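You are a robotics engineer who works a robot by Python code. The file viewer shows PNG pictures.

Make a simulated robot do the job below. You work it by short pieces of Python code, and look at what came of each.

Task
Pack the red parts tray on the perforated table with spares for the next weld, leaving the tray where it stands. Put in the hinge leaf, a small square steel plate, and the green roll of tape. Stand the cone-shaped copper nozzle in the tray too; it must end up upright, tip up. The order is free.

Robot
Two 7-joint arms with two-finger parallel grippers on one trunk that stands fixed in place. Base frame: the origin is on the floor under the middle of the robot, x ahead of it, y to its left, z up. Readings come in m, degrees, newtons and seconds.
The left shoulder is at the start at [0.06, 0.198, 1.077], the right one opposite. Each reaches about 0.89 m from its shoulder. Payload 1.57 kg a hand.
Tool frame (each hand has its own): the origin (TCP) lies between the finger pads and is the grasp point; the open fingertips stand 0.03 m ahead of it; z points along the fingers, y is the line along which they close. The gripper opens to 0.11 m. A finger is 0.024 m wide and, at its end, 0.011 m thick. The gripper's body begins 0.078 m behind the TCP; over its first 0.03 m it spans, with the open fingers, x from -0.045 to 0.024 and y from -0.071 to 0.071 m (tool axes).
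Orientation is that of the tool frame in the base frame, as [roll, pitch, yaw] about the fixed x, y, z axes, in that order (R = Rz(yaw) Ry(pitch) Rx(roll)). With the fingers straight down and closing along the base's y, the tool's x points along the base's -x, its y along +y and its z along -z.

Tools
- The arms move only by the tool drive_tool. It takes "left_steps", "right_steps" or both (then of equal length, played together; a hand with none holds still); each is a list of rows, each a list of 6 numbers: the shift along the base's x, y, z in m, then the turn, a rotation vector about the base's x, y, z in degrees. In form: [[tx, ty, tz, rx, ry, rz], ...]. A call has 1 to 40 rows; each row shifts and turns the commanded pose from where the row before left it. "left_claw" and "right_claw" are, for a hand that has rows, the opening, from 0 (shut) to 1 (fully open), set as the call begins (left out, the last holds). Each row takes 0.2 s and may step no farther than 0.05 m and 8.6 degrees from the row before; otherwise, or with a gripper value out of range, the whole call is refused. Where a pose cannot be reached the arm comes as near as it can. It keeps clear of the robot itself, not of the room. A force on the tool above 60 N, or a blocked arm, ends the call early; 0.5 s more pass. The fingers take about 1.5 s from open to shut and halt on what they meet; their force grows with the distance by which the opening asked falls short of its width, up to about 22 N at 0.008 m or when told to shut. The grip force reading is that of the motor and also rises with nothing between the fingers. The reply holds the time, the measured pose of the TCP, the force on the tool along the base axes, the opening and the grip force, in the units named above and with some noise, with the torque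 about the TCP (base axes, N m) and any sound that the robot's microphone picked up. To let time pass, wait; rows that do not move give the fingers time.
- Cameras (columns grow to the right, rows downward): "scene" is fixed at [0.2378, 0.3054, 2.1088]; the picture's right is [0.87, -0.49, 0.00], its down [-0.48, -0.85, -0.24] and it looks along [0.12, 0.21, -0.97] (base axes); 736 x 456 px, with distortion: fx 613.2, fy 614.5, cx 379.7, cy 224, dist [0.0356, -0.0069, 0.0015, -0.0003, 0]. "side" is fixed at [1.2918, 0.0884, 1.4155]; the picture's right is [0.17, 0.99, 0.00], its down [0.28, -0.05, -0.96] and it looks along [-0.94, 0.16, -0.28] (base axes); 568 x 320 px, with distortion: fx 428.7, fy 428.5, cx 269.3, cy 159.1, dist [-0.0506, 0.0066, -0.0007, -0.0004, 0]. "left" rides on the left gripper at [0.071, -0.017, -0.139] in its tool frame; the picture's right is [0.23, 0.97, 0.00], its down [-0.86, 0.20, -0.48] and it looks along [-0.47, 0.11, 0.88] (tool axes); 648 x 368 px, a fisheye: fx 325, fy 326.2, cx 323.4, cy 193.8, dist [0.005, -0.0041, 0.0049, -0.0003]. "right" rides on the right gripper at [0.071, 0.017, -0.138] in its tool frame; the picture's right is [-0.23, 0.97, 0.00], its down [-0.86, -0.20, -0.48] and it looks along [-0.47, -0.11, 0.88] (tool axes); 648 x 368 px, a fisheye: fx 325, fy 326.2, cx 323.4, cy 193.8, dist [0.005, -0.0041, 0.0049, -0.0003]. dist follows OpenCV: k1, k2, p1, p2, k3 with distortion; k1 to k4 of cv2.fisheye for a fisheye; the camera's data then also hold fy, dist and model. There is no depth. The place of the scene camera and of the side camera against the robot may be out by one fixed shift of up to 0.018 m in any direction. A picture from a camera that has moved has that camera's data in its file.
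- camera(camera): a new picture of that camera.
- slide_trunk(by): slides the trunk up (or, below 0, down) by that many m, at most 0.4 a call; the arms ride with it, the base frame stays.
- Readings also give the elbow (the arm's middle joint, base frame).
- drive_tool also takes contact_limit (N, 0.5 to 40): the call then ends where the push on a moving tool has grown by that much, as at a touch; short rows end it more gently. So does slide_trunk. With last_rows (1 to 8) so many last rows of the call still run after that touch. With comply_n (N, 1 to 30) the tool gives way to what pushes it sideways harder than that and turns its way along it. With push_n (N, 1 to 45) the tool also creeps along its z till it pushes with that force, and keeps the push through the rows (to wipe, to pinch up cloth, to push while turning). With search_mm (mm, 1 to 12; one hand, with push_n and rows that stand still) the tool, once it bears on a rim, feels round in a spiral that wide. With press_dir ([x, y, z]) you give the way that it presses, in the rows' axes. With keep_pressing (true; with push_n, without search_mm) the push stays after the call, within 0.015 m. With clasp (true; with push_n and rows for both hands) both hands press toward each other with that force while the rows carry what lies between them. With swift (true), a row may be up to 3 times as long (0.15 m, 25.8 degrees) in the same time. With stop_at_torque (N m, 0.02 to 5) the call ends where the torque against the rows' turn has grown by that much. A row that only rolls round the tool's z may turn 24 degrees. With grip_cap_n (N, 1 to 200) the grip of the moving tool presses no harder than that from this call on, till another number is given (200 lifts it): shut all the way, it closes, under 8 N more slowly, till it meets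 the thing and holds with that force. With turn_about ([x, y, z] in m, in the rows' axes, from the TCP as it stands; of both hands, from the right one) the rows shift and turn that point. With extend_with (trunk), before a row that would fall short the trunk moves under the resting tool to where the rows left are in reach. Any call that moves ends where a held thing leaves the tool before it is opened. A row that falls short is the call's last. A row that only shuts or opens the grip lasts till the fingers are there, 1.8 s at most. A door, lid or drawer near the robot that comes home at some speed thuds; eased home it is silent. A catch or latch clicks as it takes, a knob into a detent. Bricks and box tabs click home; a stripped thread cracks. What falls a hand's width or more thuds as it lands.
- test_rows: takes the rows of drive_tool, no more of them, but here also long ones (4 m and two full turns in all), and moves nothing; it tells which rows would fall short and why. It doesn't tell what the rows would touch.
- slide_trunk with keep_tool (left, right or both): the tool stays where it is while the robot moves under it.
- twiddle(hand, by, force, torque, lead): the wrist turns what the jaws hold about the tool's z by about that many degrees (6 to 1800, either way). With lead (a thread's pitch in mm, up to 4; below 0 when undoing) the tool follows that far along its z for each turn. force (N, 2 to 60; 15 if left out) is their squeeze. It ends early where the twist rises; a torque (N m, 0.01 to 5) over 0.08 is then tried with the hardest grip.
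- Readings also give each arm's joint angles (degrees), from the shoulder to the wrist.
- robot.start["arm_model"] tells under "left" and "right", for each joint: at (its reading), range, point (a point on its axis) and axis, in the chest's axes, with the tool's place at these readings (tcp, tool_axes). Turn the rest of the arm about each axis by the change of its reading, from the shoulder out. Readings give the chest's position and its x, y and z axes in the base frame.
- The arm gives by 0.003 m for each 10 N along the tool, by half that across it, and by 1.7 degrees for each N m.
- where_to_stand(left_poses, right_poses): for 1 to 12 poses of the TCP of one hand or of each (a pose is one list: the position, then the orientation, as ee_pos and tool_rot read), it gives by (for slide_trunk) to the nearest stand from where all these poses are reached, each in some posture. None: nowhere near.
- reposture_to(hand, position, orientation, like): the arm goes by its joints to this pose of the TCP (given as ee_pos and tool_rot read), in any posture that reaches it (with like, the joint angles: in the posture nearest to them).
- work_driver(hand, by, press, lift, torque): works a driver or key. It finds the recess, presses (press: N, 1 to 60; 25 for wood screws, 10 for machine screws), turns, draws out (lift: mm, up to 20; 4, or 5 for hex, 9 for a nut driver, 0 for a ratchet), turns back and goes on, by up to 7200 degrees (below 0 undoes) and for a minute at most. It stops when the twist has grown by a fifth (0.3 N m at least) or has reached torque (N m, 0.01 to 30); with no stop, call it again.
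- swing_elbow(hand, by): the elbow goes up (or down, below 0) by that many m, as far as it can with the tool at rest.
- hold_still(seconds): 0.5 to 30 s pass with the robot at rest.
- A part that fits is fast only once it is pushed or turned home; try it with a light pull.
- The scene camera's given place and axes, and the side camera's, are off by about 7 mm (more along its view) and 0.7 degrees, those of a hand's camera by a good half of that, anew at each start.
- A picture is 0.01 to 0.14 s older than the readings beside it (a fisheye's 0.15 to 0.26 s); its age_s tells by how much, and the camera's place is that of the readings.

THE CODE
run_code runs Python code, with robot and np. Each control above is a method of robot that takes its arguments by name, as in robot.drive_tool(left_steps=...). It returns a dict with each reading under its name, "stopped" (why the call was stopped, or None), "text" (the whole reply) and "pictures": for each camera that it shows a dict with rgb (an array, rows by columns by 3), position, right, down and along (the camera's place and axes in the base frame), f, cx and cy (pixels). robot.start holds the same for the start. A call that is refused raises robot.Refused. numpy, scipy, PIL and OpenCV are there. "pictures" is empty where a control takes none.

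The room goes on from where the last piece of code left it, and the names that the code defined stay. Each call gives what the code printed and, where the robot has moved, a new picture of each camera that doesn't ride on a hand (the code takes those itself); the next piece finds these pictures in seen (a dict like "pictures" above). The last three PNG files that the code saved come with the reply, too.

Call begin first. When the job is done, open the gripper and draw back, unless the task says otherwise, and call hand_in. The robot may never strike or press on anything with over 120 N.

Request:
begin()

```text
The code runs in /workdir/runs/start0.
time: 0.0
left_ee_pos: [0.1864, 0.578, 1.0852]
left_tool_rot: [-180.0, 0.0, 180.0]
left_contact_force: [0.1, 0.8, -0.7]
left_ft_torque: [0.01, -0.05, 0.03]
left_gripper_width: 0.1101
left_grasp_force: 0.0
left_joint angles: [73.4, -13.2, 6.7, 99.3, -6.5, 75.3, -66.0]
left_elbow: [0.0554, 0.2693, 1.3755]
right_ee_pos: [0.4335, -0.1981, 1.0853]
right_tool_rot: [179.9, 0.0, -180.0]
right_contact_force: [-0.2, 0.0, 0.4]
right_ft_torque: [0.02, -0.01, 0.04]
right_gripper_width: 0.1103
right_grasp_force: 0.0
right_joint angles: [-14.0, 3.1, -1.0, 104.9, -19.9, 77.5, 18.3]
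right_elbow: [0.11, -0.2914, 1.3695]
trunk travel left (down, up): [-0.525, 0.065]
chest position: [-0.0001, 0.0008, 1.0773]
chest axes: [[1.0, 0.0, -0.0007], [0.0, 1.0, -0.0006], [0.0007, 0.0006, 1.0]]
at 0 s; pictures: scene, side
```

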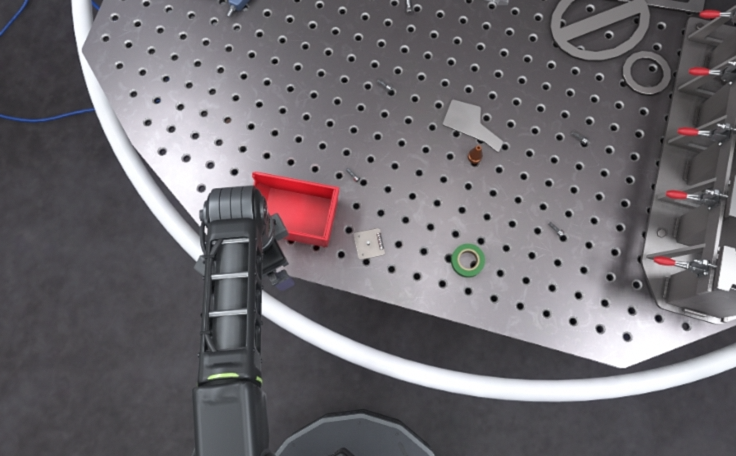

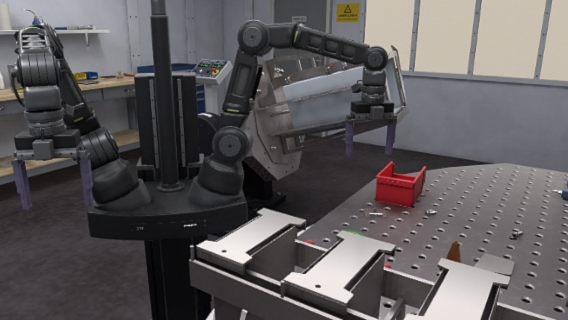

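```python
from PIL import Image
import cv2
print(robot.start.keys())
P=robot.start['pictures']
for k,v in P.items():
    print(k,{a:b for a,b in v.items() if a!='rgb'})
Image.fromarray(P['scene']['rgb']).crop((230,80,560,310)).resize((1320,920),Image.BICUBIC).save('a.png')
Image.fromarray(P['side']['rgb']).crop((300,130,568,320)).resize((1340,950),Image.BICUBIC).save('b.png')
print(robot.start['arm_model'])
```

```text
dict_keys(['stopped', 'text', 'time', 'left_ee_pos', 'left_tool_rot', 'left_contact_force', 'left_ft_torque', 'left_gripper_width', 'left_grasp_force', 'left_joint angles', 'left_elbow', 'right_ee_pos', 'right_tool_rot', 'right_contact_force', 'right_ft_torque', 'right_gripper_width', 'right_grasp_force', 'right_joint angles', 'right_elbow', 'trunk travel left (down, up)', 'chest position', 'chest axes', 'pictures', 'arm_model'])
scene {'position': array([0.2378, 0.3054, 2.1088]), 'right': array([ 0.8705, -0.4922,  0.    ]), 'down': array([-0.4783, -0.8458, -0.2364]), 'along': array([ 0.1164,  0.2058, -0.9716]), 'f': 613.2, 'cx': 379.7, 'cy': 224.0, 'fy': 614.5, 'dist': array([ 0.0356, -0.0069,  0.0015, -0.0003,  0.    ]), 'model': 'radial', 'age_s': 0.057}
right {'position': array([ 0.3617, -0.1818,  1.2246]), 'right': array([2.279e-01, 9.737e-01, 5.000e-04]), 'down': array([ 0.8553, -0.2004,  0.4777]), 'along': array([ 0.4653, -0.1084, -0.8786]), 'f': 325.0, 'cx': 323.4, 'cy': 193.8, 'fy': 326.2, 'dist': array([ 0.005 , -0.0041,  0.0049, -0.0003]), 'model': 'fisheye', 'age_s': 0.243}
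left {'position': array([0.1146, 0.562 , 1.2229]), 'right': array([-2.273e-01,  9.738e-01,  3.000e-04]), 'down': array([0.8547, 0.1994, 0.4793]), 'along': array([ 0.4666,  0.1092, -0.8777]), 'f': 325.0, 'cx': 323.4, 'cy': 193.8, 'fy': 326.2, 'dist': array([ 0.005 , -0.0041,  0.0049, -0.0003]), 'model': 'fisheye', 'age_s': 0.223}
side {'position': array([1.2918, 0.0884, 1.4155]), 'right': array([0.1701, 0.9854, 0.    ]), 'down': array([ 0.2803, -0.0484, -0.9587]), 'along': array([-0.9447,  0.1631, -0.2845]), 'f': 428.7, 'cx': 269.3, 'cy': 159.1, 'fy': 428.5, 'dist': array([-0.0506,  0.0066, -0.0007, -0.0004,  0.    ]), 'model': 'radial', 'age_s': 0.092}
{'left': {'at': [73.4, -13.16, 6.72, 99.34, -6.51, 75.32, -65.98], 'range': [[-129.0, 129.0], [-84.0, 118.0], [-147.0, 147.0], [2.0, 147.0], [-164.0, 164.0], [-81.0, 81.0], [-172.0, 172.0]], 'point': [[0.0594, 0.1429, -0.1502], [0.0593, 0.1978, 0.0004], [0.0532, 0.2097, 0.0918], [0.0531, 0.2704, 0.3018], [0.0952, 0.3751, 0.3094], [0.185, 0.5764, 0.2519], [0.185, 0.5765, 0.1819]], 'axis': [[-0.0006, 0.3423, 0.9396], [-0.9583, 0.2684, -0.0984], [0.0657, -0.1284, -0.9896], [-0.9191, 0.3783, -0.1101], [-0.394, -0.8838, 0.2525], [-0.9134, 0.4071, -0.0004], [-0.0007, -0.0007, 1.0]], 'slides': [False, False, False, False, False, False, False], 'tcp': [0.1851, 0.5766, 0.0089], 'tool_axes': [[-1.0, 0.0, -0.0007], [0.0, 1.0, 0.0007], [0.0007, 0.0007, -1.0]]}, 'right': {'at': [-14.03, 3.06, -1.0, 104.88, -19.94, 77.54, 18.31], 'range': [[-129.0, 129.0], [-84.0, 118.0], [-147.0, 147.0], [2.0, 147.0], [-164.0, 164.0], [-81.0, 81.0], [-172.0, 172.0]], 'point': [[0.0594, -0.144, -0.1504], [0.0593, -0.1991, 0.0002], [0.064, -0.2296, 0.0872], [0.1101, -0.2927, 0.2914], [0.2203, -0.2692, 0.3015], [0.4315, -0.1993, 0.2525], [0.4316, -0.1992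, 0.1825]], 'axis': [[0.0006, 0.3435, -0.9392], [-0.2426, 0.9112, 0.333], [0.0511, -0.3308, 0.9423], [-0.2256, 0.9153, 0.3336], [0.9272, 0.3069, -0.215], [-0.3141, 0.9494, 0.0005], [0.0007, 0.0007, -1.0]], 'slides': [False, False, False, False, False, False, False], 'tcp': [0.4317, -0.1991, 0.0095], 'tool_axes': [[-1.0, 0.0001, -0.0007], [0.0001, 1.0, 0.0007], [0.0007, 0.0007, -1.0]]}}
at 0 s; pictures: a.png, b.png
```

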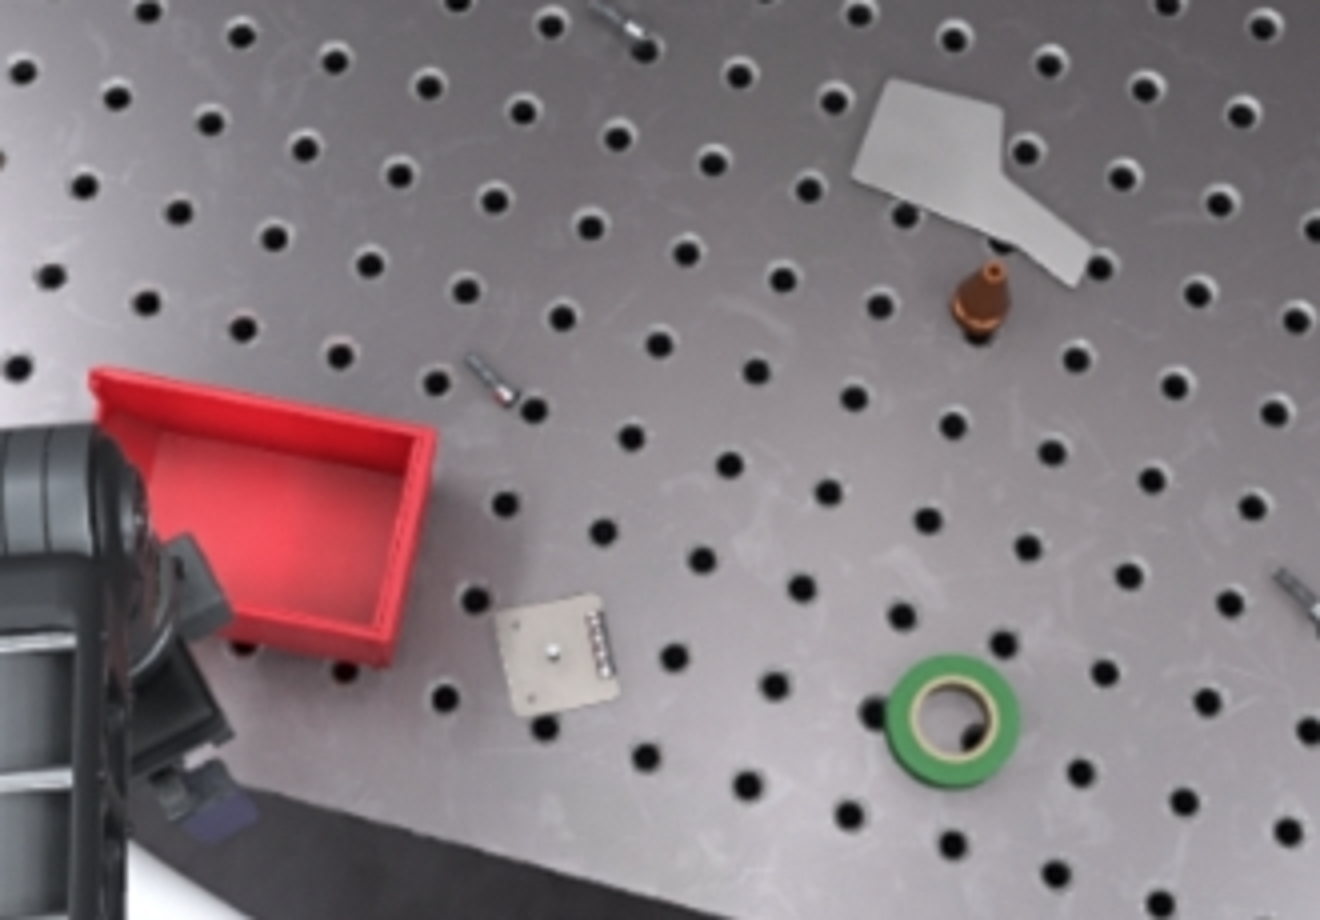

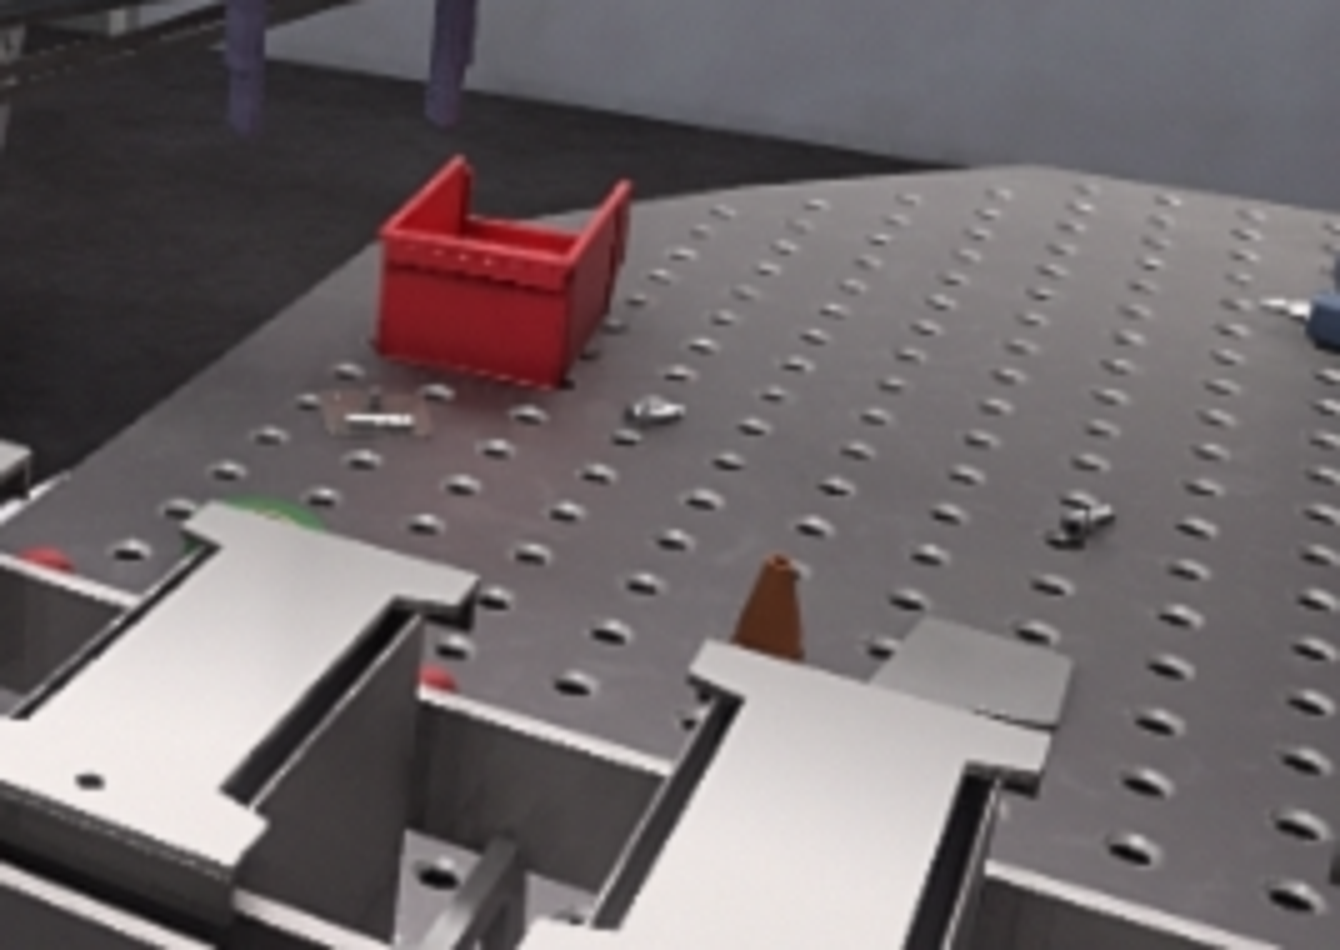

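```python
from scipy.spatial.transform import Rotation as Rot
def ray(c,u,v):
    K=np.array([[c['f'],0,c['cx']],[0,c.get('fy',c['f']),c['cy']],[0,0,1.]])
    p=np.array([[[u,v]]],float)
    if c['model']=='fisheye':
        q=cv2.fisheye.undistortPoints(p,K,np.array(c['dist'],float).reshape(4,1))[0,0]
    else:
        q=cv2.undistortPoints(p,K,np.array(c['dist'],float))[0,0]
    d=q[0]*np.array(c['right'])+q[1]*np.array(c['down'])+np.array(c['along'])
    return np.array(c['position']),d/np.linalg.norm(d)
def onz(c,u,v,z):
    o,d=ray(c,u,v); return o+d*(z-o[2])/d[2]
def proj(c,p):
    p=np.atleast_2d(np.array(p,float))-c['position']
    X=np.stack([p@c['right'],p@c['down'],p@c['along']],1)
    K=np.array([[c['f'],0,c['cx']],[0,c.get('fy',c['f']),c['cy']],[0,0,1.]])
    if c['model']=='fisheye':
        q,_=cv2.fisheye.projectPoints(X.reshape(-1,1,3),np.zeros(3),np.zeros(3),K,np.array(c['dist'],float).reshape(4,1))
    else:
        q,_=cv2.projectPoints(X.reshape(-1,1,3),np.zeros(3),np.zeros(3),K,np.array(c['dist'],float))
    return q.reshape(-1,2)
def tri(obs):
    A=np.zeros((3,3));b=np.zeros(3);rs=[]
    for c,u,v in obs:
        o,d=ray(c,u,v);M=np.eye(3)-np.outer(d,d);A+=M;b+=M@o;rs.append((o,M))
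    p=np.linalg.solve(A,b)
    return p,[round(float(np.linalg.norm(M@(p-o))),4) for o,M in rs]
np.set_printoptions(precision=4,suppress=True)
S=P['scene'];D=P['side']
def sc(u,v): return (S,230+u/4-.375,80+v/4-.375)
def sd(u,v): return (D,300+u/5-.4,130+v/5-.4)
print('tip',tri([sc(994,271),sd(780,562)]))
print('pin',tri([sc(553,654),sd(376,397)]))
print('tray c1',tri([sc(433,430),sd(572,262)]))
print('tray c2',tri([sc(388,636),sd(383,232)]))
print('tray c3',tri([sc(95,370),sd(628,181)]))
print('bolt',tri([sc(495,383),sd(655,410)]))
Image.fromarray(P['left']['rgb']).resize((1296,736),Image.BICUBIC).save('a.png')
Image.fromarray(P['right']['rgb']).resize((1296,736),Image.BICUBIC).save('b.png')
```

```text
tip (array([0.6056, 0.5782, 1.0173]), [0.004, 0.004])
pin (array([0.3365, 0.5259, 0.9797]), [0.0027, 0.0027])
tray c1 (array([0.334 , 0.6298, 1.0458]), [0.0024, 0.0024])
tray c2 (array([0.2705, 0.5547, 1.0458]), [0.001, 0.001])
tray c3 (array([0.2136, 0.7292, 1.0471]), [0.0017, 0.0017])
bolt (array([0.3781, 0.6577, 0.9794]), [0.0042, 0.0042])
at 0 s; pictures: a.png, b.png
```

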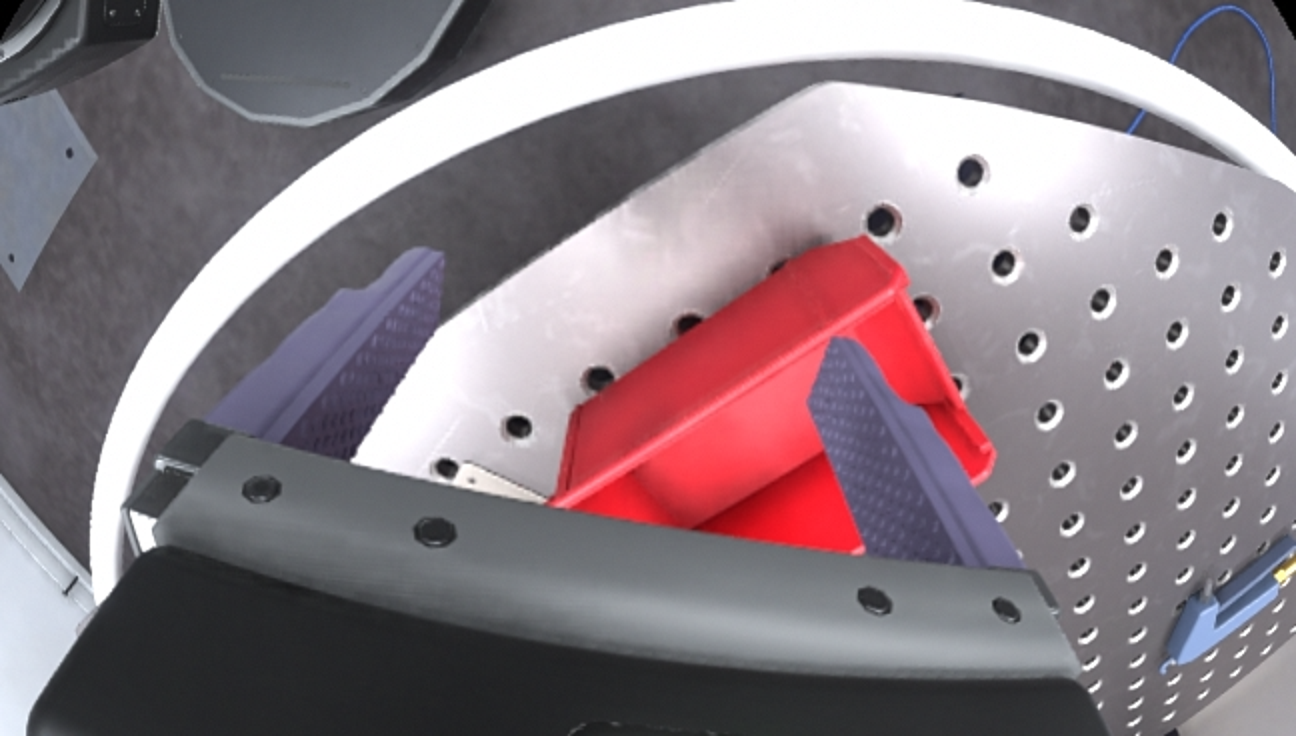

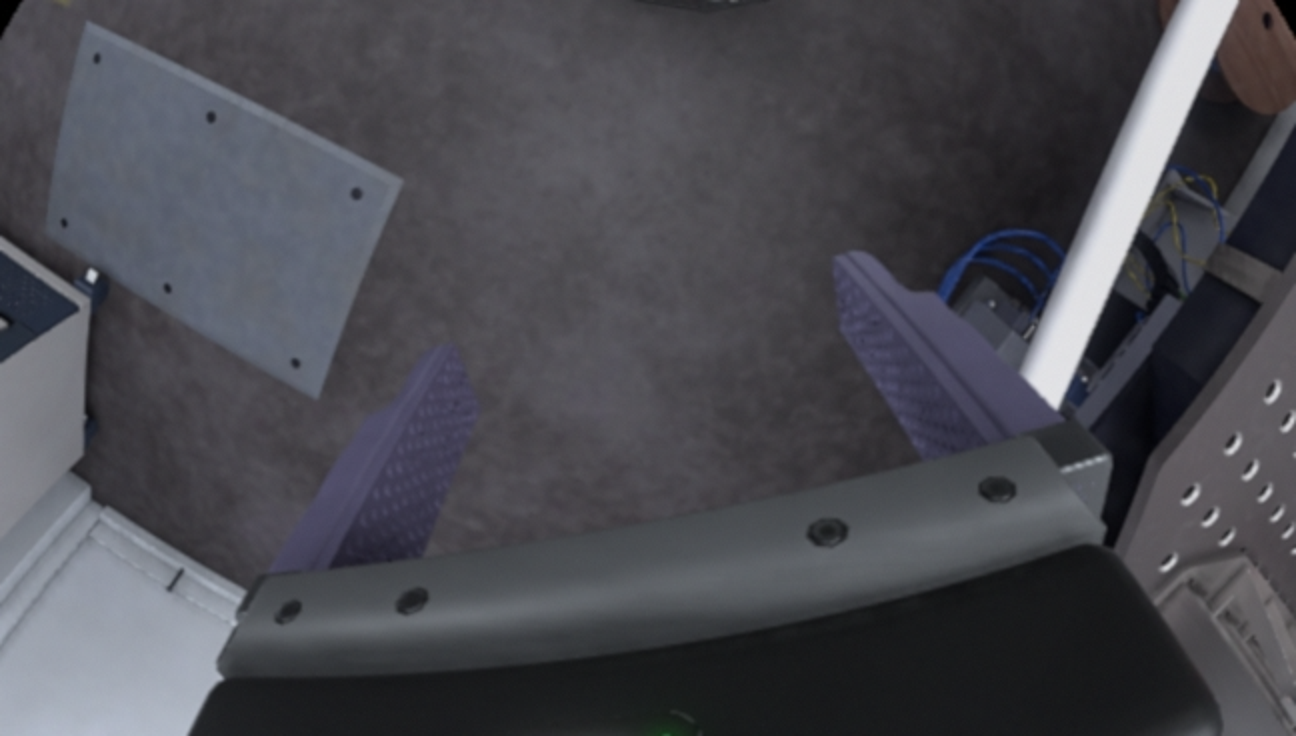

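```python
last=robot.start
def Rm(rpy): return Rot.from_euler('xyz',rpy,degrees=True)
def down(yaw,): # yaw 0 = start orientation
    return Rot.from_euler('z',yaw,degrees=True)*Rm([180,0,180])
def pose(h='left'): return np.array(last[h+'_ee_pos']),Rm(last[h+'_tool_rot'])
def show(r,h='left'):
    print('t',r['time'],'stop',r['stopped'],'pos',r[h+'_ee_pos'],'rot',r[h+'_tool_rot'],'F',r[h+'_contact_force'],'T',r[h+'_ft_torque'],'w',r[h+'_gripper_width'],'g',r[h+'_grasp_force'],'q',r[h+'_joint angles'])
    for l in r['text'].split('\n'):
        if 'sound' in l.lower() or 'heard' in l.lower() or 'short' in l.lower() or 'microph' in l.lower(): print('  >>',l)
def rows_to(p,R=None,step=0.03,astep=6,h='left'):
    p0,R0=pose(h)
    dp=np.array(p,float)-p0
    rv=np.zeros(3) if R is None else (R*R0.inv()).as_rotvec(degrees=True)
    n=int(max(1,np.ceil(np.linalg.norm(dp)/step),np.ceil(np.linalg.norm(rv)/astep)))
    return [list(map(float,np.r_[dp/n,rv/n]))]*n
def drive(rows,h='left',claw=None,**kw):
    global last
    a={h+'_steps':rows}
    if claw is not None: a[h+'_claw']=claw
    last=robot.drive_tool(**a,**kw); show(last,h); return last
def goto(p,R=None,step=0.03,astep=6,h='left',claw=None,**kw):
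    rows=rows_to(p,R,step,astep,h)
    while rows:
        r=drive(rows[:40],h,claw,**kw); rows=rows[40:]
        if r['stopped']: break
    return r
def cam(n='left',save=None,k=2):
    r=robot.camera(camera=n); c=r['pictures'][n]
    if save:
        im=Image.fromarray(c['rgb']); im.resize((im.width*k,im.height*k),Image.BICUBIC).save(save)
    return c
r=drive([[0,0,0.03,0,0,0]]*3)
print(r['text'])
last=robot.slide_trunk(by=0.05); show(last)
print(last['text'])
```

```text
t 1.4 stop None pos [0.1856, 0.5768, 1.1209] rot [-180.0, -0.1, 180.0] F [-0.3, -0.4, -0.3] T [-0.04, -0.05, 0.0] w 0.1101 g 0.1 q [83.2, -14.6, 14.6, 94.6, -3.7, 80.9, -68.4]
  >> left hand out of reach, approached as far as the arm can: row 2 (row 2: joint 6 at its end (1 is at the shoulder); short by 0.026 m and 0.0 degrees)
time: 1.4
left_ee_pos: [0.1856, 0.5768, 1.1209]
left_tool_rot: [-180.0, -0.1, 180.0]
left_contact_force: [-0.3, -0.4, -0.3]
left_ft_torque: [-0.04, -0.05, 0.0]
left_gripper_width: 0.1101
left_grasp_force: 0.1
left_joint angles: [83.2, -14.6, 14.6, 94.6, -3.7, 80.9, -68.4]
left_elbow: [0.0621, 0.2638, 1.3802]
left hand out of reach, approached as far as the arm can: row 2 (row 2: joint 6 at its end (1 is at the shoulder); short by 0.026 m and 0.0 degrees)
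right_ee_pos: [0.4339, -0.1984, 1.0849]
right_tool_rot: [-180.0, -0.1, -180.0]
right_contact_force: [0.4, 0.5, 0.0]
right_ft_torque: [0.01, 0.02, 0.02]
right_gripper_width: 0.1103
right_grasp_force: 0.2
right_joint angles: [-14.0, 3.1, -1.0, 104.9, -20.0, 77.5, 18.3]
right_elbow: [0.11, -0.2914, 1.3695]
left joints allow a turn about the tool's z of: [100.0, -250.0]
trunk travel left (down, up): [-0.525, 0.065]
chest position: [-0.0, 0.0007, 1.0774]
chest axes: [[1.0, 0.0, -0.0008], [0.0, 1.0, -0.0005], [0.0008, 0.0005, 1.0]]
t 2.6 stop None pos [0.1858, 0.5755, 1.1699] rot [-179.9, -0.1, 180.0] F [0.9, -0.6, -0.2] T [-0.01, -0.03, 0.01] w 0.1101 g 0.0 q [83.8, -14.6, 15.1, 94.6, -3.5, 80.9, -68.6]
time: 2.6
left_ee_pos: [0.1858, 0.5755, 1.1699]
left_tool_rot: [-179.9, -0.1, 180.0]
left_contact_force: [0.9, -0.6, -0.2]
left_ft_torque: [-0.01, -0.03, 0.01]
left_gripper_width: 0.1101
left_grasp_force: 0.0
left_joint angles: [83.8, -14.6, 15.1, 94.6, -3.5, 80.9, -68.6]
left_elbow: [0.0656, 0.2612, 1.4305]
right_ee_pos: [0.433, -0.1974, 1.1357]
right_tool_rot: [-180.0, -0.1, -180.0]
right_contact_force: [0.7, 0.0, 0.6]
right_ft_torque: [0.01, -0.01, 0.0]
right_gripper_width: 0.1103
right_grasp_force: 0.0
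right_joint angles: [-14.4, 3.1, -1.4, 104.8, -19.9, 77.6, 18.3]
right_elbow: [0.1122, -0.2929, 1.4141]
trunk travel left (down, up): [-0.575, 0.015]
chest position: [0.0011, 0.0006, 1.126]
chest axes: [[1.0, 0.0, -0.0008], [0.0, 1.0, -0.0006], [0.0008, 0.0006, 1.0]]
at 3 s; pictures: scene, side
```

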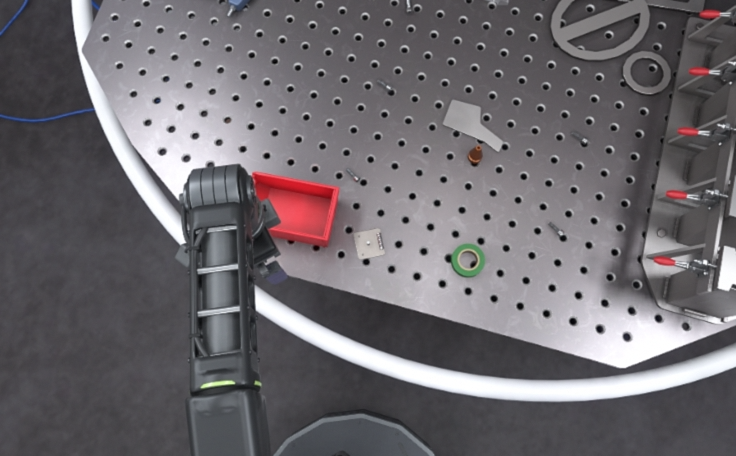

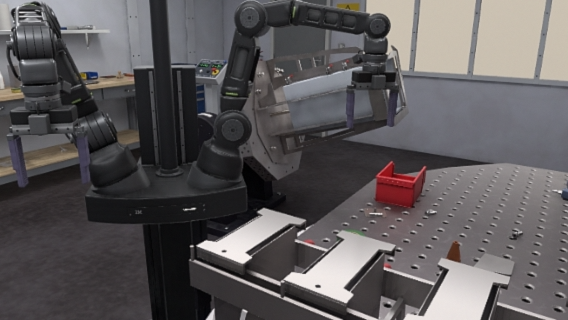

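```python
V=[]
goto([0.28,0.64,1.15],down(0))
V.append(cam('left','a.png'))
goto([0.37,0.55,1.13],down(0))
V.append(cam('left','b.png'))
```

```text
t 4.0 stop None pos [0.2457, 0.6155, 1.156] rot [179.8, 0.1, -179.9] F [0.0, 0.3, -0.2] T [-0.01, 0.01, 0.0] w 0.1101 g 0.0 q [129.2, -6.2, 64.7, 83.1, -3.2, 81.2, -63.8]
  >> left hand out of reach, approached as far as the arm can: row 3 (row 3: joint 1, 6 at its end (1 is at the shoulder); short by 0.017 m and 0.0 degrees)
t 5.4 stop None pos [0.3705, 0.5489, 1.1288] rot [179.8, 0.0, -179.9] F [-0.5, -0.3, -0.4] T [0.0, 0.02, 0.02] w 0.1101 g 0.2 q [90.5, 7.7, 58.3, 83.9, -23.7, 81.2, -31.6]
at 5 s; pictures: scene, side, a.png, b.png
```

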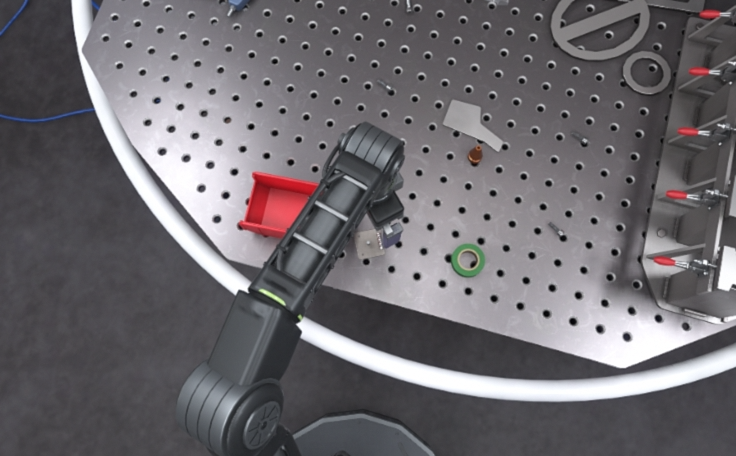

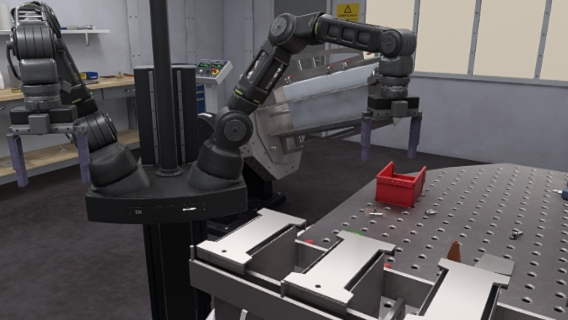

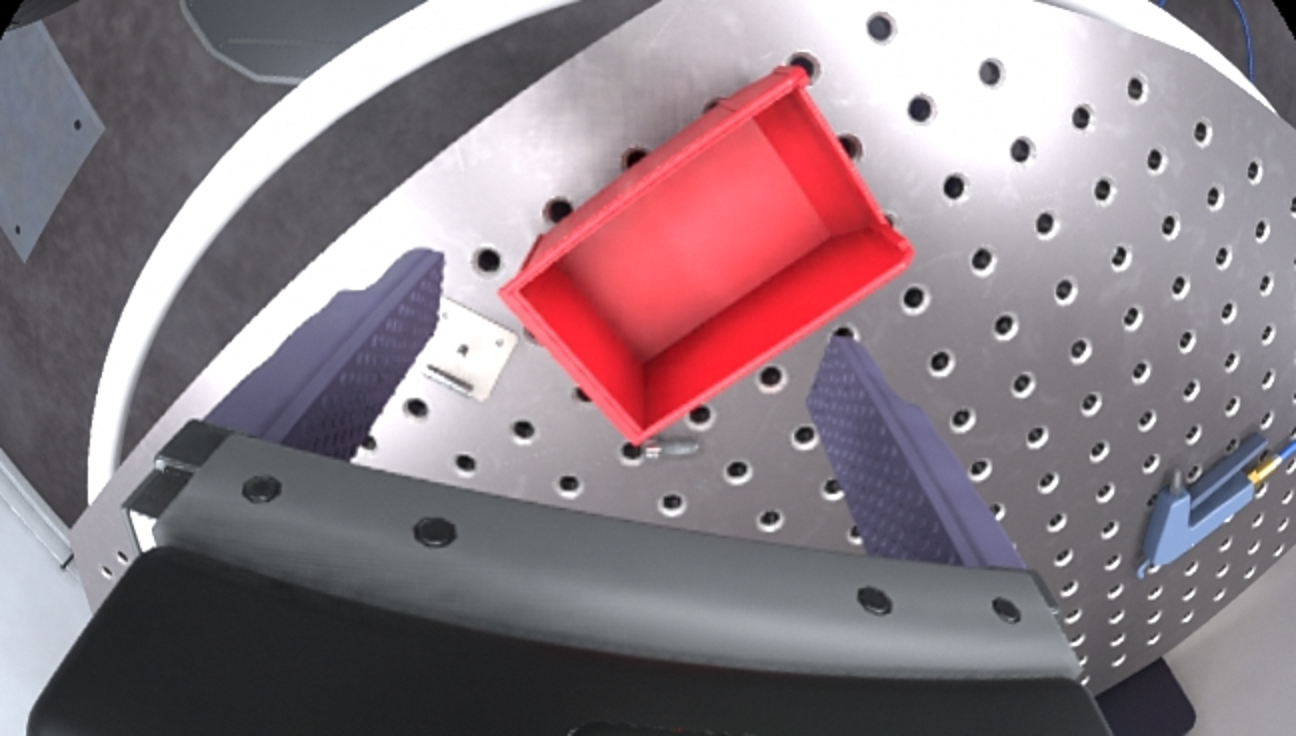

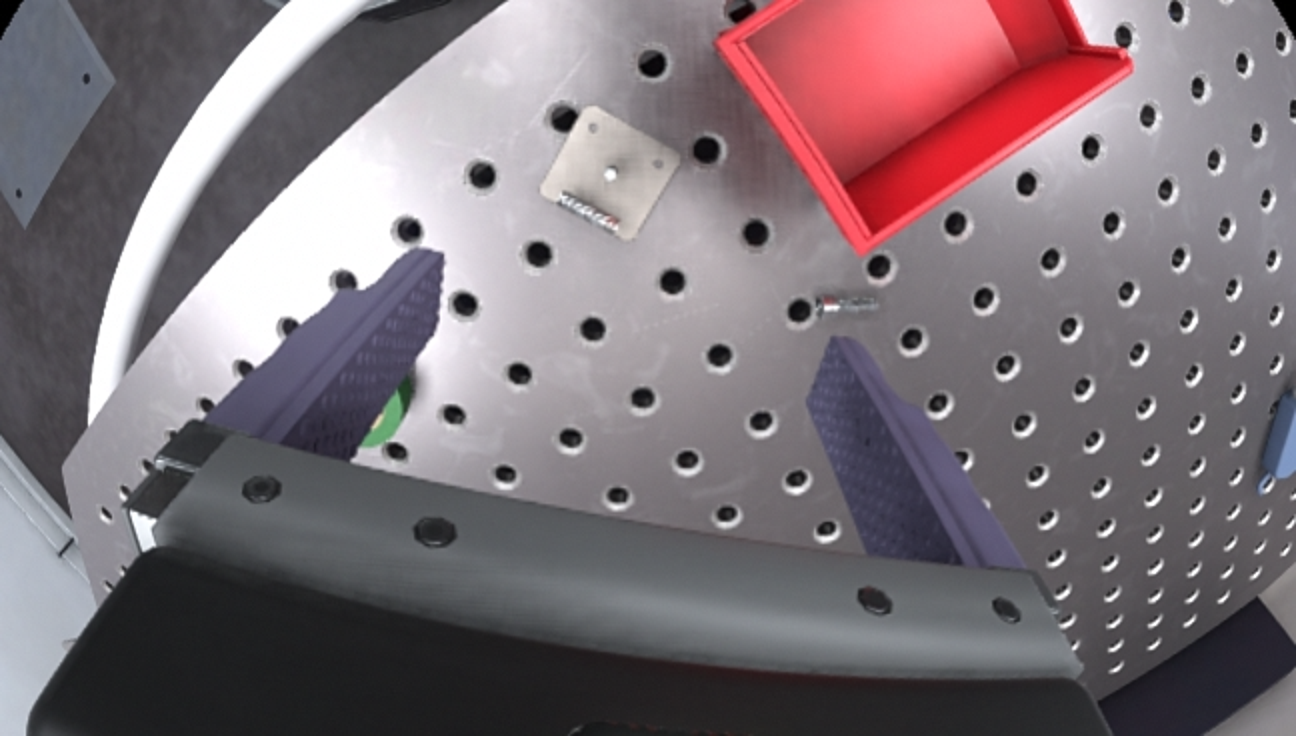

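```python
goto([0.47,0.43,1.10],down(0))
V.append(cam('left','a.png'))
goto([0.60,0.57,1.10],down(0))
V.append(cam('left','b.png'))
```

```text
t 7.1 stop None pos [0.4654, 0.4287, 1.1005] rot [179.7, 0.1, -179.9] F [-0.6, 0.1, -0.2] T [0.0, 0.02, 0.02] w 0.1101 g 0.0 q [65.6, 16.8, 57.1, 88.1, -34.6, 80.5, -4.8]
t 8.9 stop None pos [0.5194, 0.4868, 1.1008] rot [179.9, 0.2, 179.6] F [0.9, 0.8, 0.5] T [-0.03, 0.0, -0.04] w 0.1101 g 0.0 q [0.1, 28.1, -36.7, 64.8, -0.5, 80.7, -32.3]
  >> left hand out of reach, approached as far as the arm can: row 3 (row 3: joint 6 at its end (1 is at the shoulder); short by 0.007 m and 0.0 degrees)
at 9 s; pictures: scene, side, a.png, b.png
```

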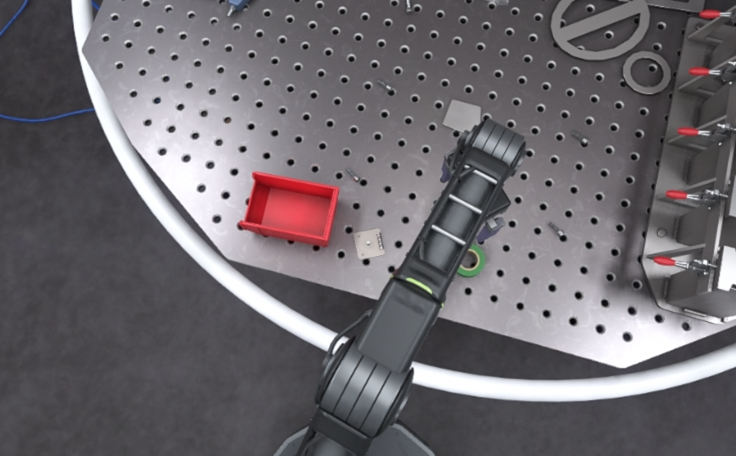

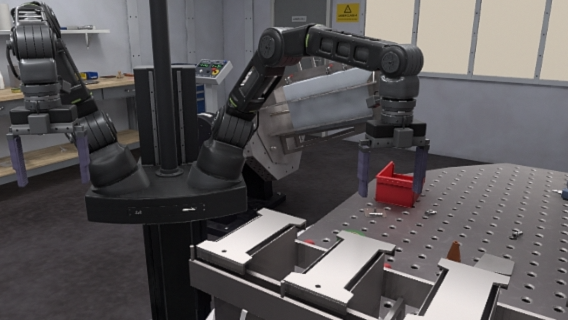

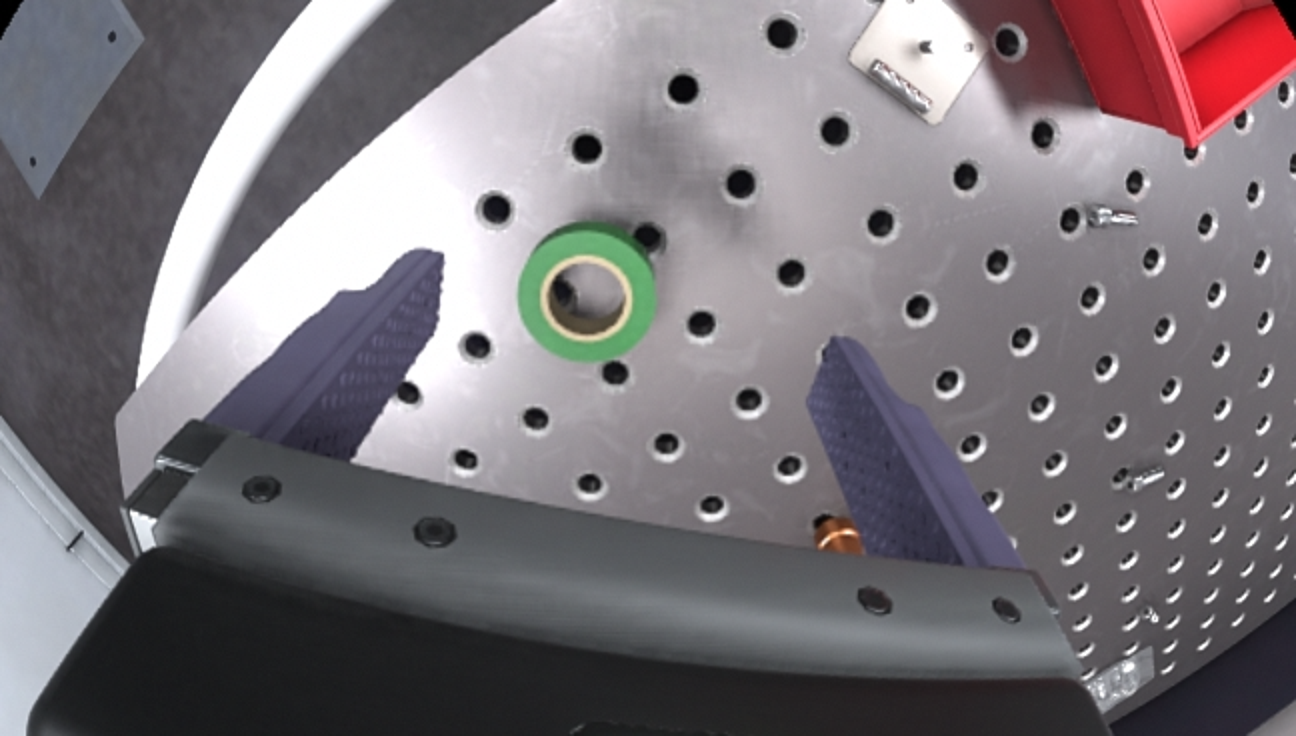

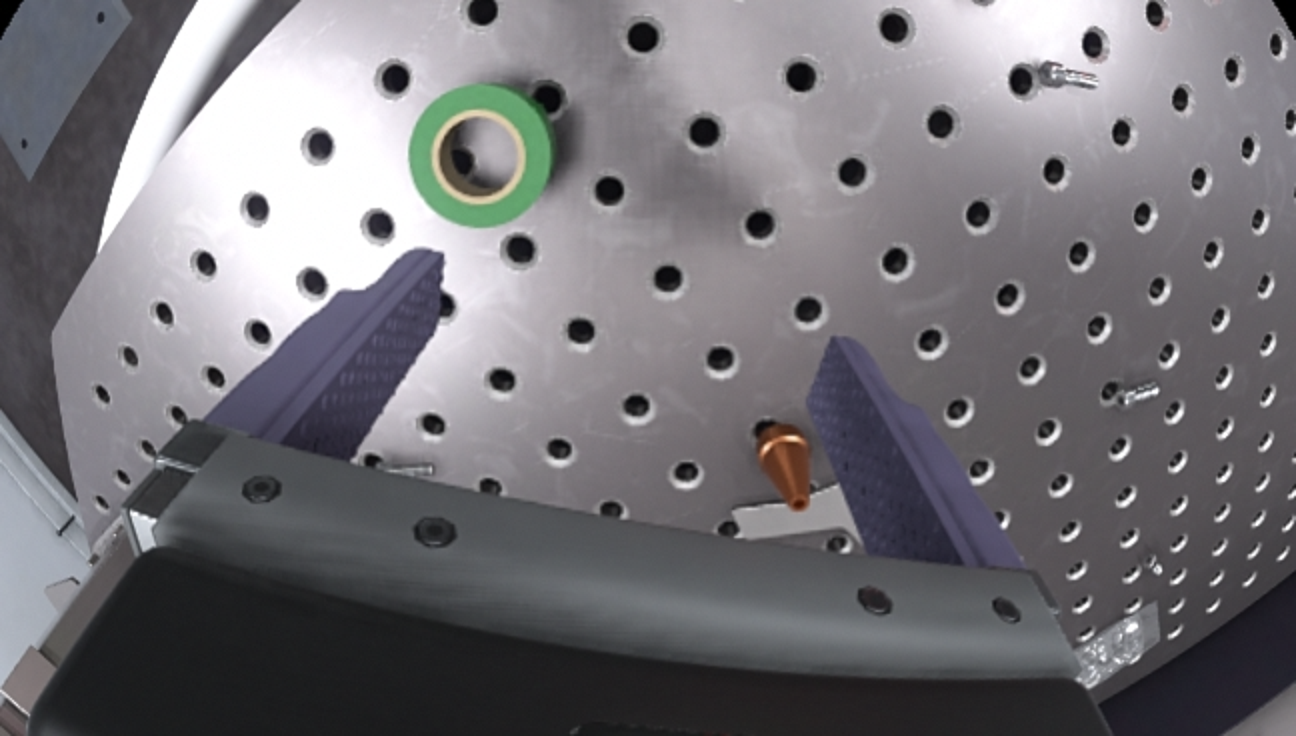

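```python
from scipy import ndimage as ndi
from scipy.optimize import least_squares
def holes(c):
    g=c['rgb'].astype(float).max(2)
    bg=cv2.medianBlur(c['rgb'].max(2),31).astype(float)
    m=(g<0.45*bg)&(bg>90)
    lab,n=ndi.label(m);out=[]
    for i,s in enumerate(ndi.find_objects(lab)):
        mm=lab[s]==i+1;a=mm.sum()
        if a<35 or a>260: continue
        ys,xs=np.nonzero(mm);ys=ys+s[0].start;xs=xs+s[1].start
        if ys.min()<2 or xs.min()<2: continue
        ev=np.linalg.eigvalsh(np.cov(xs,ys))
        if ev[0]/ev[1]<0.55 or a/(4*np.pi*np.sqrt(ev.prod()))<0.92: continue
        out.append((xs.mean(),ys.mean()))
    return np.array(out)
H=[holes(c) for c in V]
for c,h in zip(V,H):
    print(len(h)); 
pts=[np.array([onz(c,u,v,0.97) for u,v in h]) for c,h in zip(V,H)]
import itertools
for p in pts:
    d=np.linalg.norm(p[:,None]-p[None],axis=2)+np.eye(len(p))
    j=d.argmin(1);dd=p[j]-p
    print(np.median(d.min(1)),np.median(np.degrees(np.arctan2(dd[:,1],dd[:,0]))%90))
print(pts[1][:10])
```

```text
14
24
18
26
0.046869961436981245 45.20996154433034
0.04623445631302385 45.30621044602845
0.04590335208780724 45.05868465097959
0.045961776503429384 45.226480065611675
[[0.2996 0.5371 0.97  ]
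 [0.3316 0.5037 0.97  ]
 [0.3315 0.5692 0.97  ]
 [0.3647 0.4711 0.97  ]
 [0.2975 0.7327 0.97  ]
 [0.3304 0.7001 0.97  ]
 [0.3976 0.4382 0.97  ]
 [0.3639 0.6022 0.97  ]
 [0.3972 0.504  0.97  ]
 [0.3635 0.6675 0.97  ]]
at 9 s; pictures: none, as the robot has not moved
```

```python
print(robot.test_rows(left_steps=[[-0.06,0.0,-0.01,0,0,60]])['text'])
goto([0.46,0.48,1.08],down(60))
robot.hold_still(seconds=0.5)
V.append(cam('left','a.png'))
goto([0.40,0.50,1.08],down(-45))
robot.hold_still(seconds=0.5)
V.append(cam('left','b.png'))
```

```text
every row is in reach
t 11.5 stop None pos [0.4626, 0.4804, 1.0796] rot [179.9, -0.1, -119.8] F [-0.7, 0.5, 0.3] T [-0.01, -0.01, -0.01] w 0.1101 g 0.0 q [-12.1, 19.2, -49.0, 83.7, -2.3, 71.9, 26.9]
t 16.0 stop None pos [0.3977, 0.4978, 1.0791] rot [-179.6, 0.1, 134.9] F [-0.8, -0.4, 0.0] T [0.03, -0.02, -0.03] w 0.1101 g 0.0 q [-1.3, 6.5, -36.8, 93.5, -13.0, 70.4, -76.7]
at 16 s; pictures: scene, side, a.png, b.png
```

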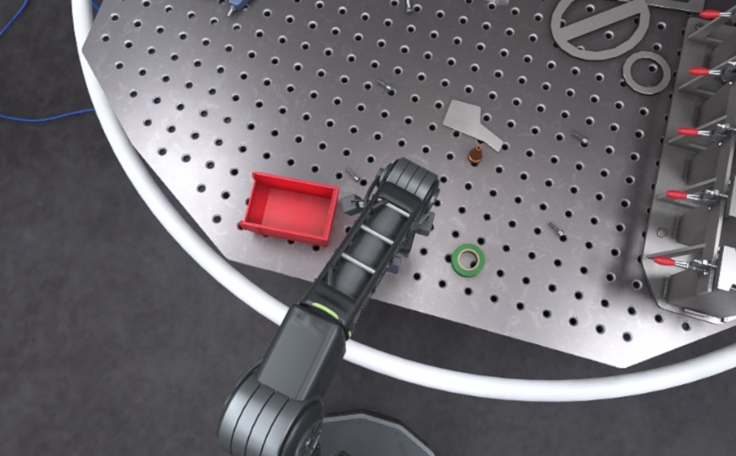

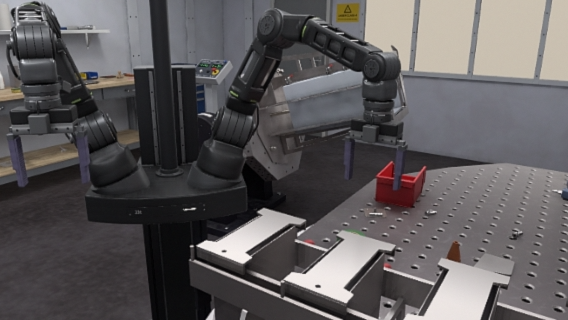

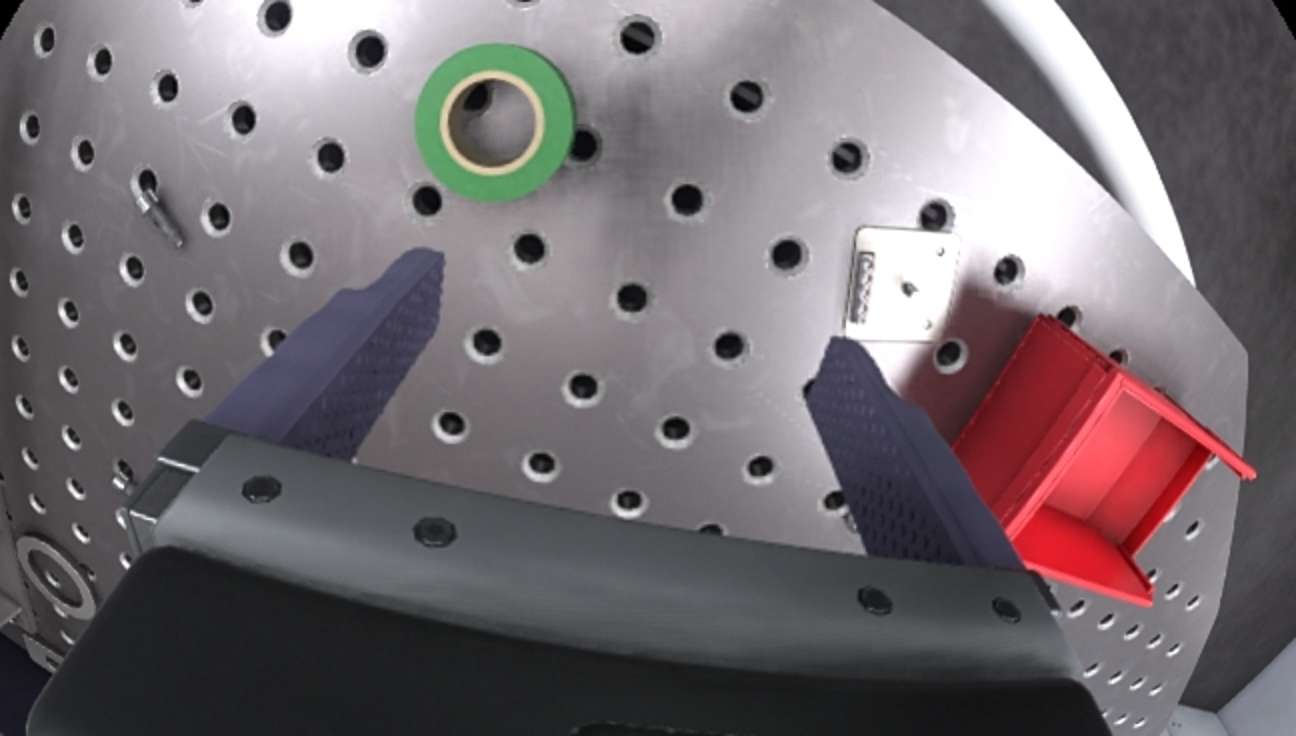

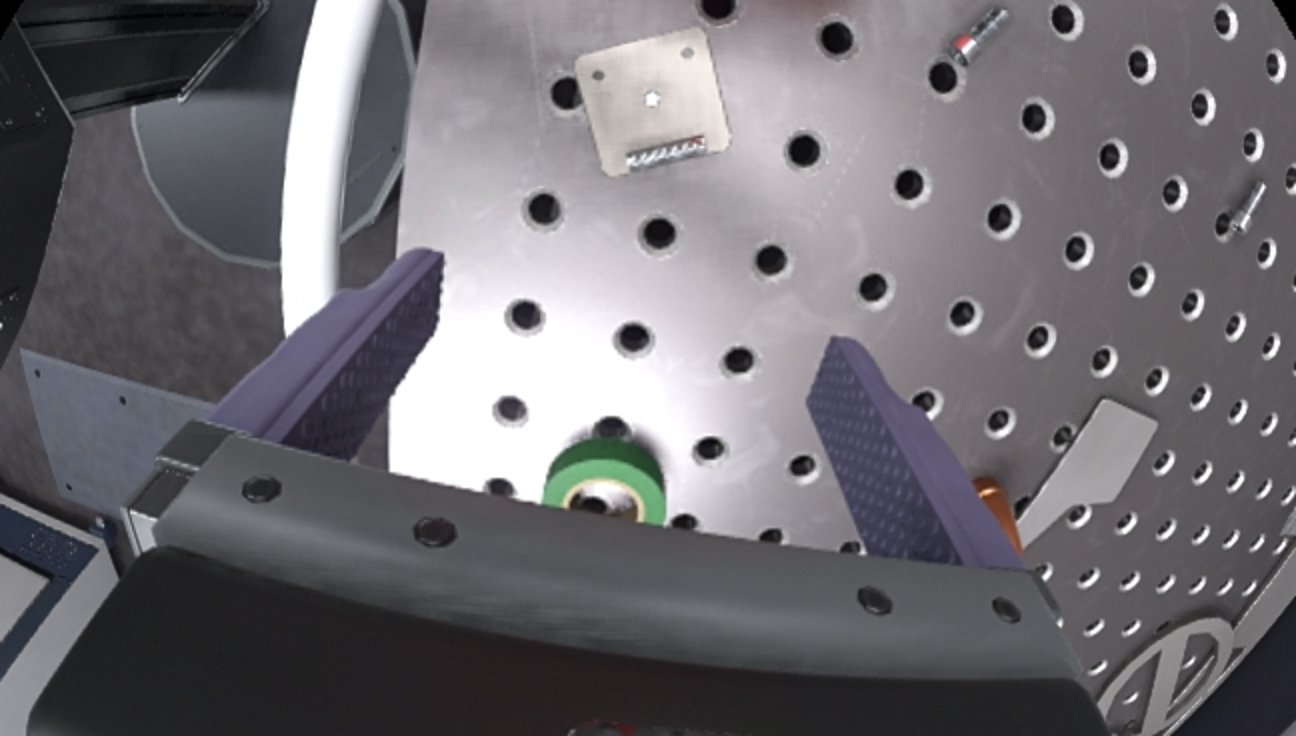

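```python
H=[holes(c) for c in V]
def corr(c,x):
    c2=dict(c);A=np.stack([c['right'],c['down'],c['along']],1)
    A2=A@Rot.from_rotvec(x[:3]).as_matrix()
    c2['right'],c2['down'],c2['along']=A2.T
    c2['position']=np.array(c['position'])+A@x[3:6]
    return c2
def gridfit(V,H,g0,x0=np.zeros(6)):
    # g: ox,oy,z,ang,pitch
    def gp(g,ij):
        a=g[3];M=np.array([[np.cos(a),np.sin(a)],[-np.sin(a),np.cos(a)]])*g[4]
        return np.c_[ij@M+g[:2],np.full(len(ij),g[2])]
    x=np.r_[x0,g0]
    for it in range(4):
        g=x[6:];a=g[3];M=np.array([[np.cos(a),np.sin(a)],[-np.sin(a),np.cos(a)]])*g[4]
        IJ=[];HH=[]
        for c,h in zip(V,H):
            p=np.array([onz(corr(c,x[:6]),u,v,g[2]) for u,v in h])
            f=(p[:,:2]-g[:2])@np.linalg.inv(M);ij=np.round(f)
            ok=(np.abs(f-ij).max(1)<(0.3 if it==0 else 0.1))&(np.linalg.norm(p[:,:2]-c['position'][:2],axis=1)<0.22)
            IJ.append(ij[ok]);HH.append(h[ok])
        def res(x):
            return np.r_[np.concatenate([(proj(corr(c,x[:6]),gp(x[6:],ij))-h).ravel() for c,ij,h in zip(V,IJ,HH)]),x[:3]/0.007*0.7,x[3:6]/0.004*0.7]
        s=least_squares(res,x,loss='soft_l1',x_scale=0.01);x=s.x
    print('n',[len(i) for i in IJ],'rms',np.sqrt(np.mean(res(x)**2)))
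    for c,ij,h in zip(V,IJ,HH): print((proj(corr(c,x[:6]),gp(x[6:],ij))-h).mean(0))
    return x
x=gridfit(V,H,[0.3316,0.5037,0.97,np.radians(45.2),0.0462])
print(np.degrees(x[:3]),x[3:6],x[6:],np.degrees(x[9]))
XC=x[:6]
```

```text
n [9, 21, 17, 26, 18, 17] rms 0.8045247613106769
[-0.5136  0.5404]
[ 1.1568 -1.6122]
[0.2998 0.4377]
[-0.4384 -0.2116]
[-0.3535  0.2077]
[-0.1217  0.5537]
[0.5768 0.224  0.481 ] [0.0024 0.0036 0.0041] [0.3319 0.5074 0.9467 0.7827 0.0498] 44.84614438106372
at 16 s; pictures: none, as the robot has not moved
```

```python
C=[corr(c,XC) for c in V]
def o(i,u,v): return (C[i],u/2-.25,v/2-.25)
print('back-right outer top',tri([o(0,500,293),o(1,716,42)]))
print('back-left outer top',tri([o(0,637,445),o(1,864,255),o(2,1195,149)]))
print('back-right inner top',tri([o(0,520,292),o(1,741,44)]))
print('back-left inner top',tri([o(0,642,428),o(1,868,236)]))
print('front-left top',tri([o(0,912,257),o(1,1131,62),o(4,1152,602)]))
print('front-right top',tri([o(0,797,68),o(4,1254,474)]))
print('floor back-left',tri([o(0,645,363),o(1,845,184)]))
print('floor front-left',tri([o(0,832,235),o(1,1019,68)]))
print('pin top',tri([o(0,462,351),o(1,611,175),o(2,924,47),o(4,913,291),o(5,652,99)]))
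print('tape top ctr',tri([o(2,586,299),o(3,478,157),o(4,492,123)]))
for nm,uv in dict(fbl=(645,363),ffl=(832,235),ffr=(752,117),fbr=(562,262)).items(): print(nm,onz(*o(0,*uv),0.952))
def crop(c,box,k,name): 
    im=Image.fromarray(c['rgb']).crop(box); im.resize((im.width*k,im.height*k),Image.BICUBIC).save(name)
crop(V[0],(230,20,470,235),5,'a.png')
crop(V[3],(360,195,440,270),10,'b.png')
crop(V[4],(410,100,640,310),5,'c.png')
```

```text
back-right outer top (array([0.2869, 0.562 , 1.0156]), [0.0001, 0.0001])
back-left outer top (array([0.3495, 0.6397, 1.0242]), [0.0013, 0.0016, 0.0009])
back-right inner top (array([0.285 , 0.5712, 1.0146]), [0.0001, 0.0001])
back-left inner top (array([0.3443, 0.6418, 1.0141]), [0.0005, 0.0005])
front-left top (array([0.2258, 0.7411, 1.0198]), [0.0013, 0.002, 0.0012])
front-right top (array([0.161 , 0.6664, 1.0201]), [0.0011, 0.0011])
floor back-left (array([0.3304, 0.641 , 0.9686]), [0.001, 0.001])
floor front-left (array([0.2403, 0.7296, 0.9409]), [0.0, 0.0])
pin top (array([0.3523, 0.5348, 0.9565]), [0.0018, 0.0034, 0.0015, 0.0021, 0.0003])
tape top ctr (array([0.4997, 0.4153, 0.966 ]), [0.0004, 0.0004, 0.0007])
fbl [0.3376 0.6421 0.952 ]
ffl [0.2383 0.7256 0.952 ]
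ffr [0.1879 0.6649 0.952 ]
fbr [0.2874 0.5843 0.952 ]
at 16 s; pictures: a.png, b.png, c.png
```

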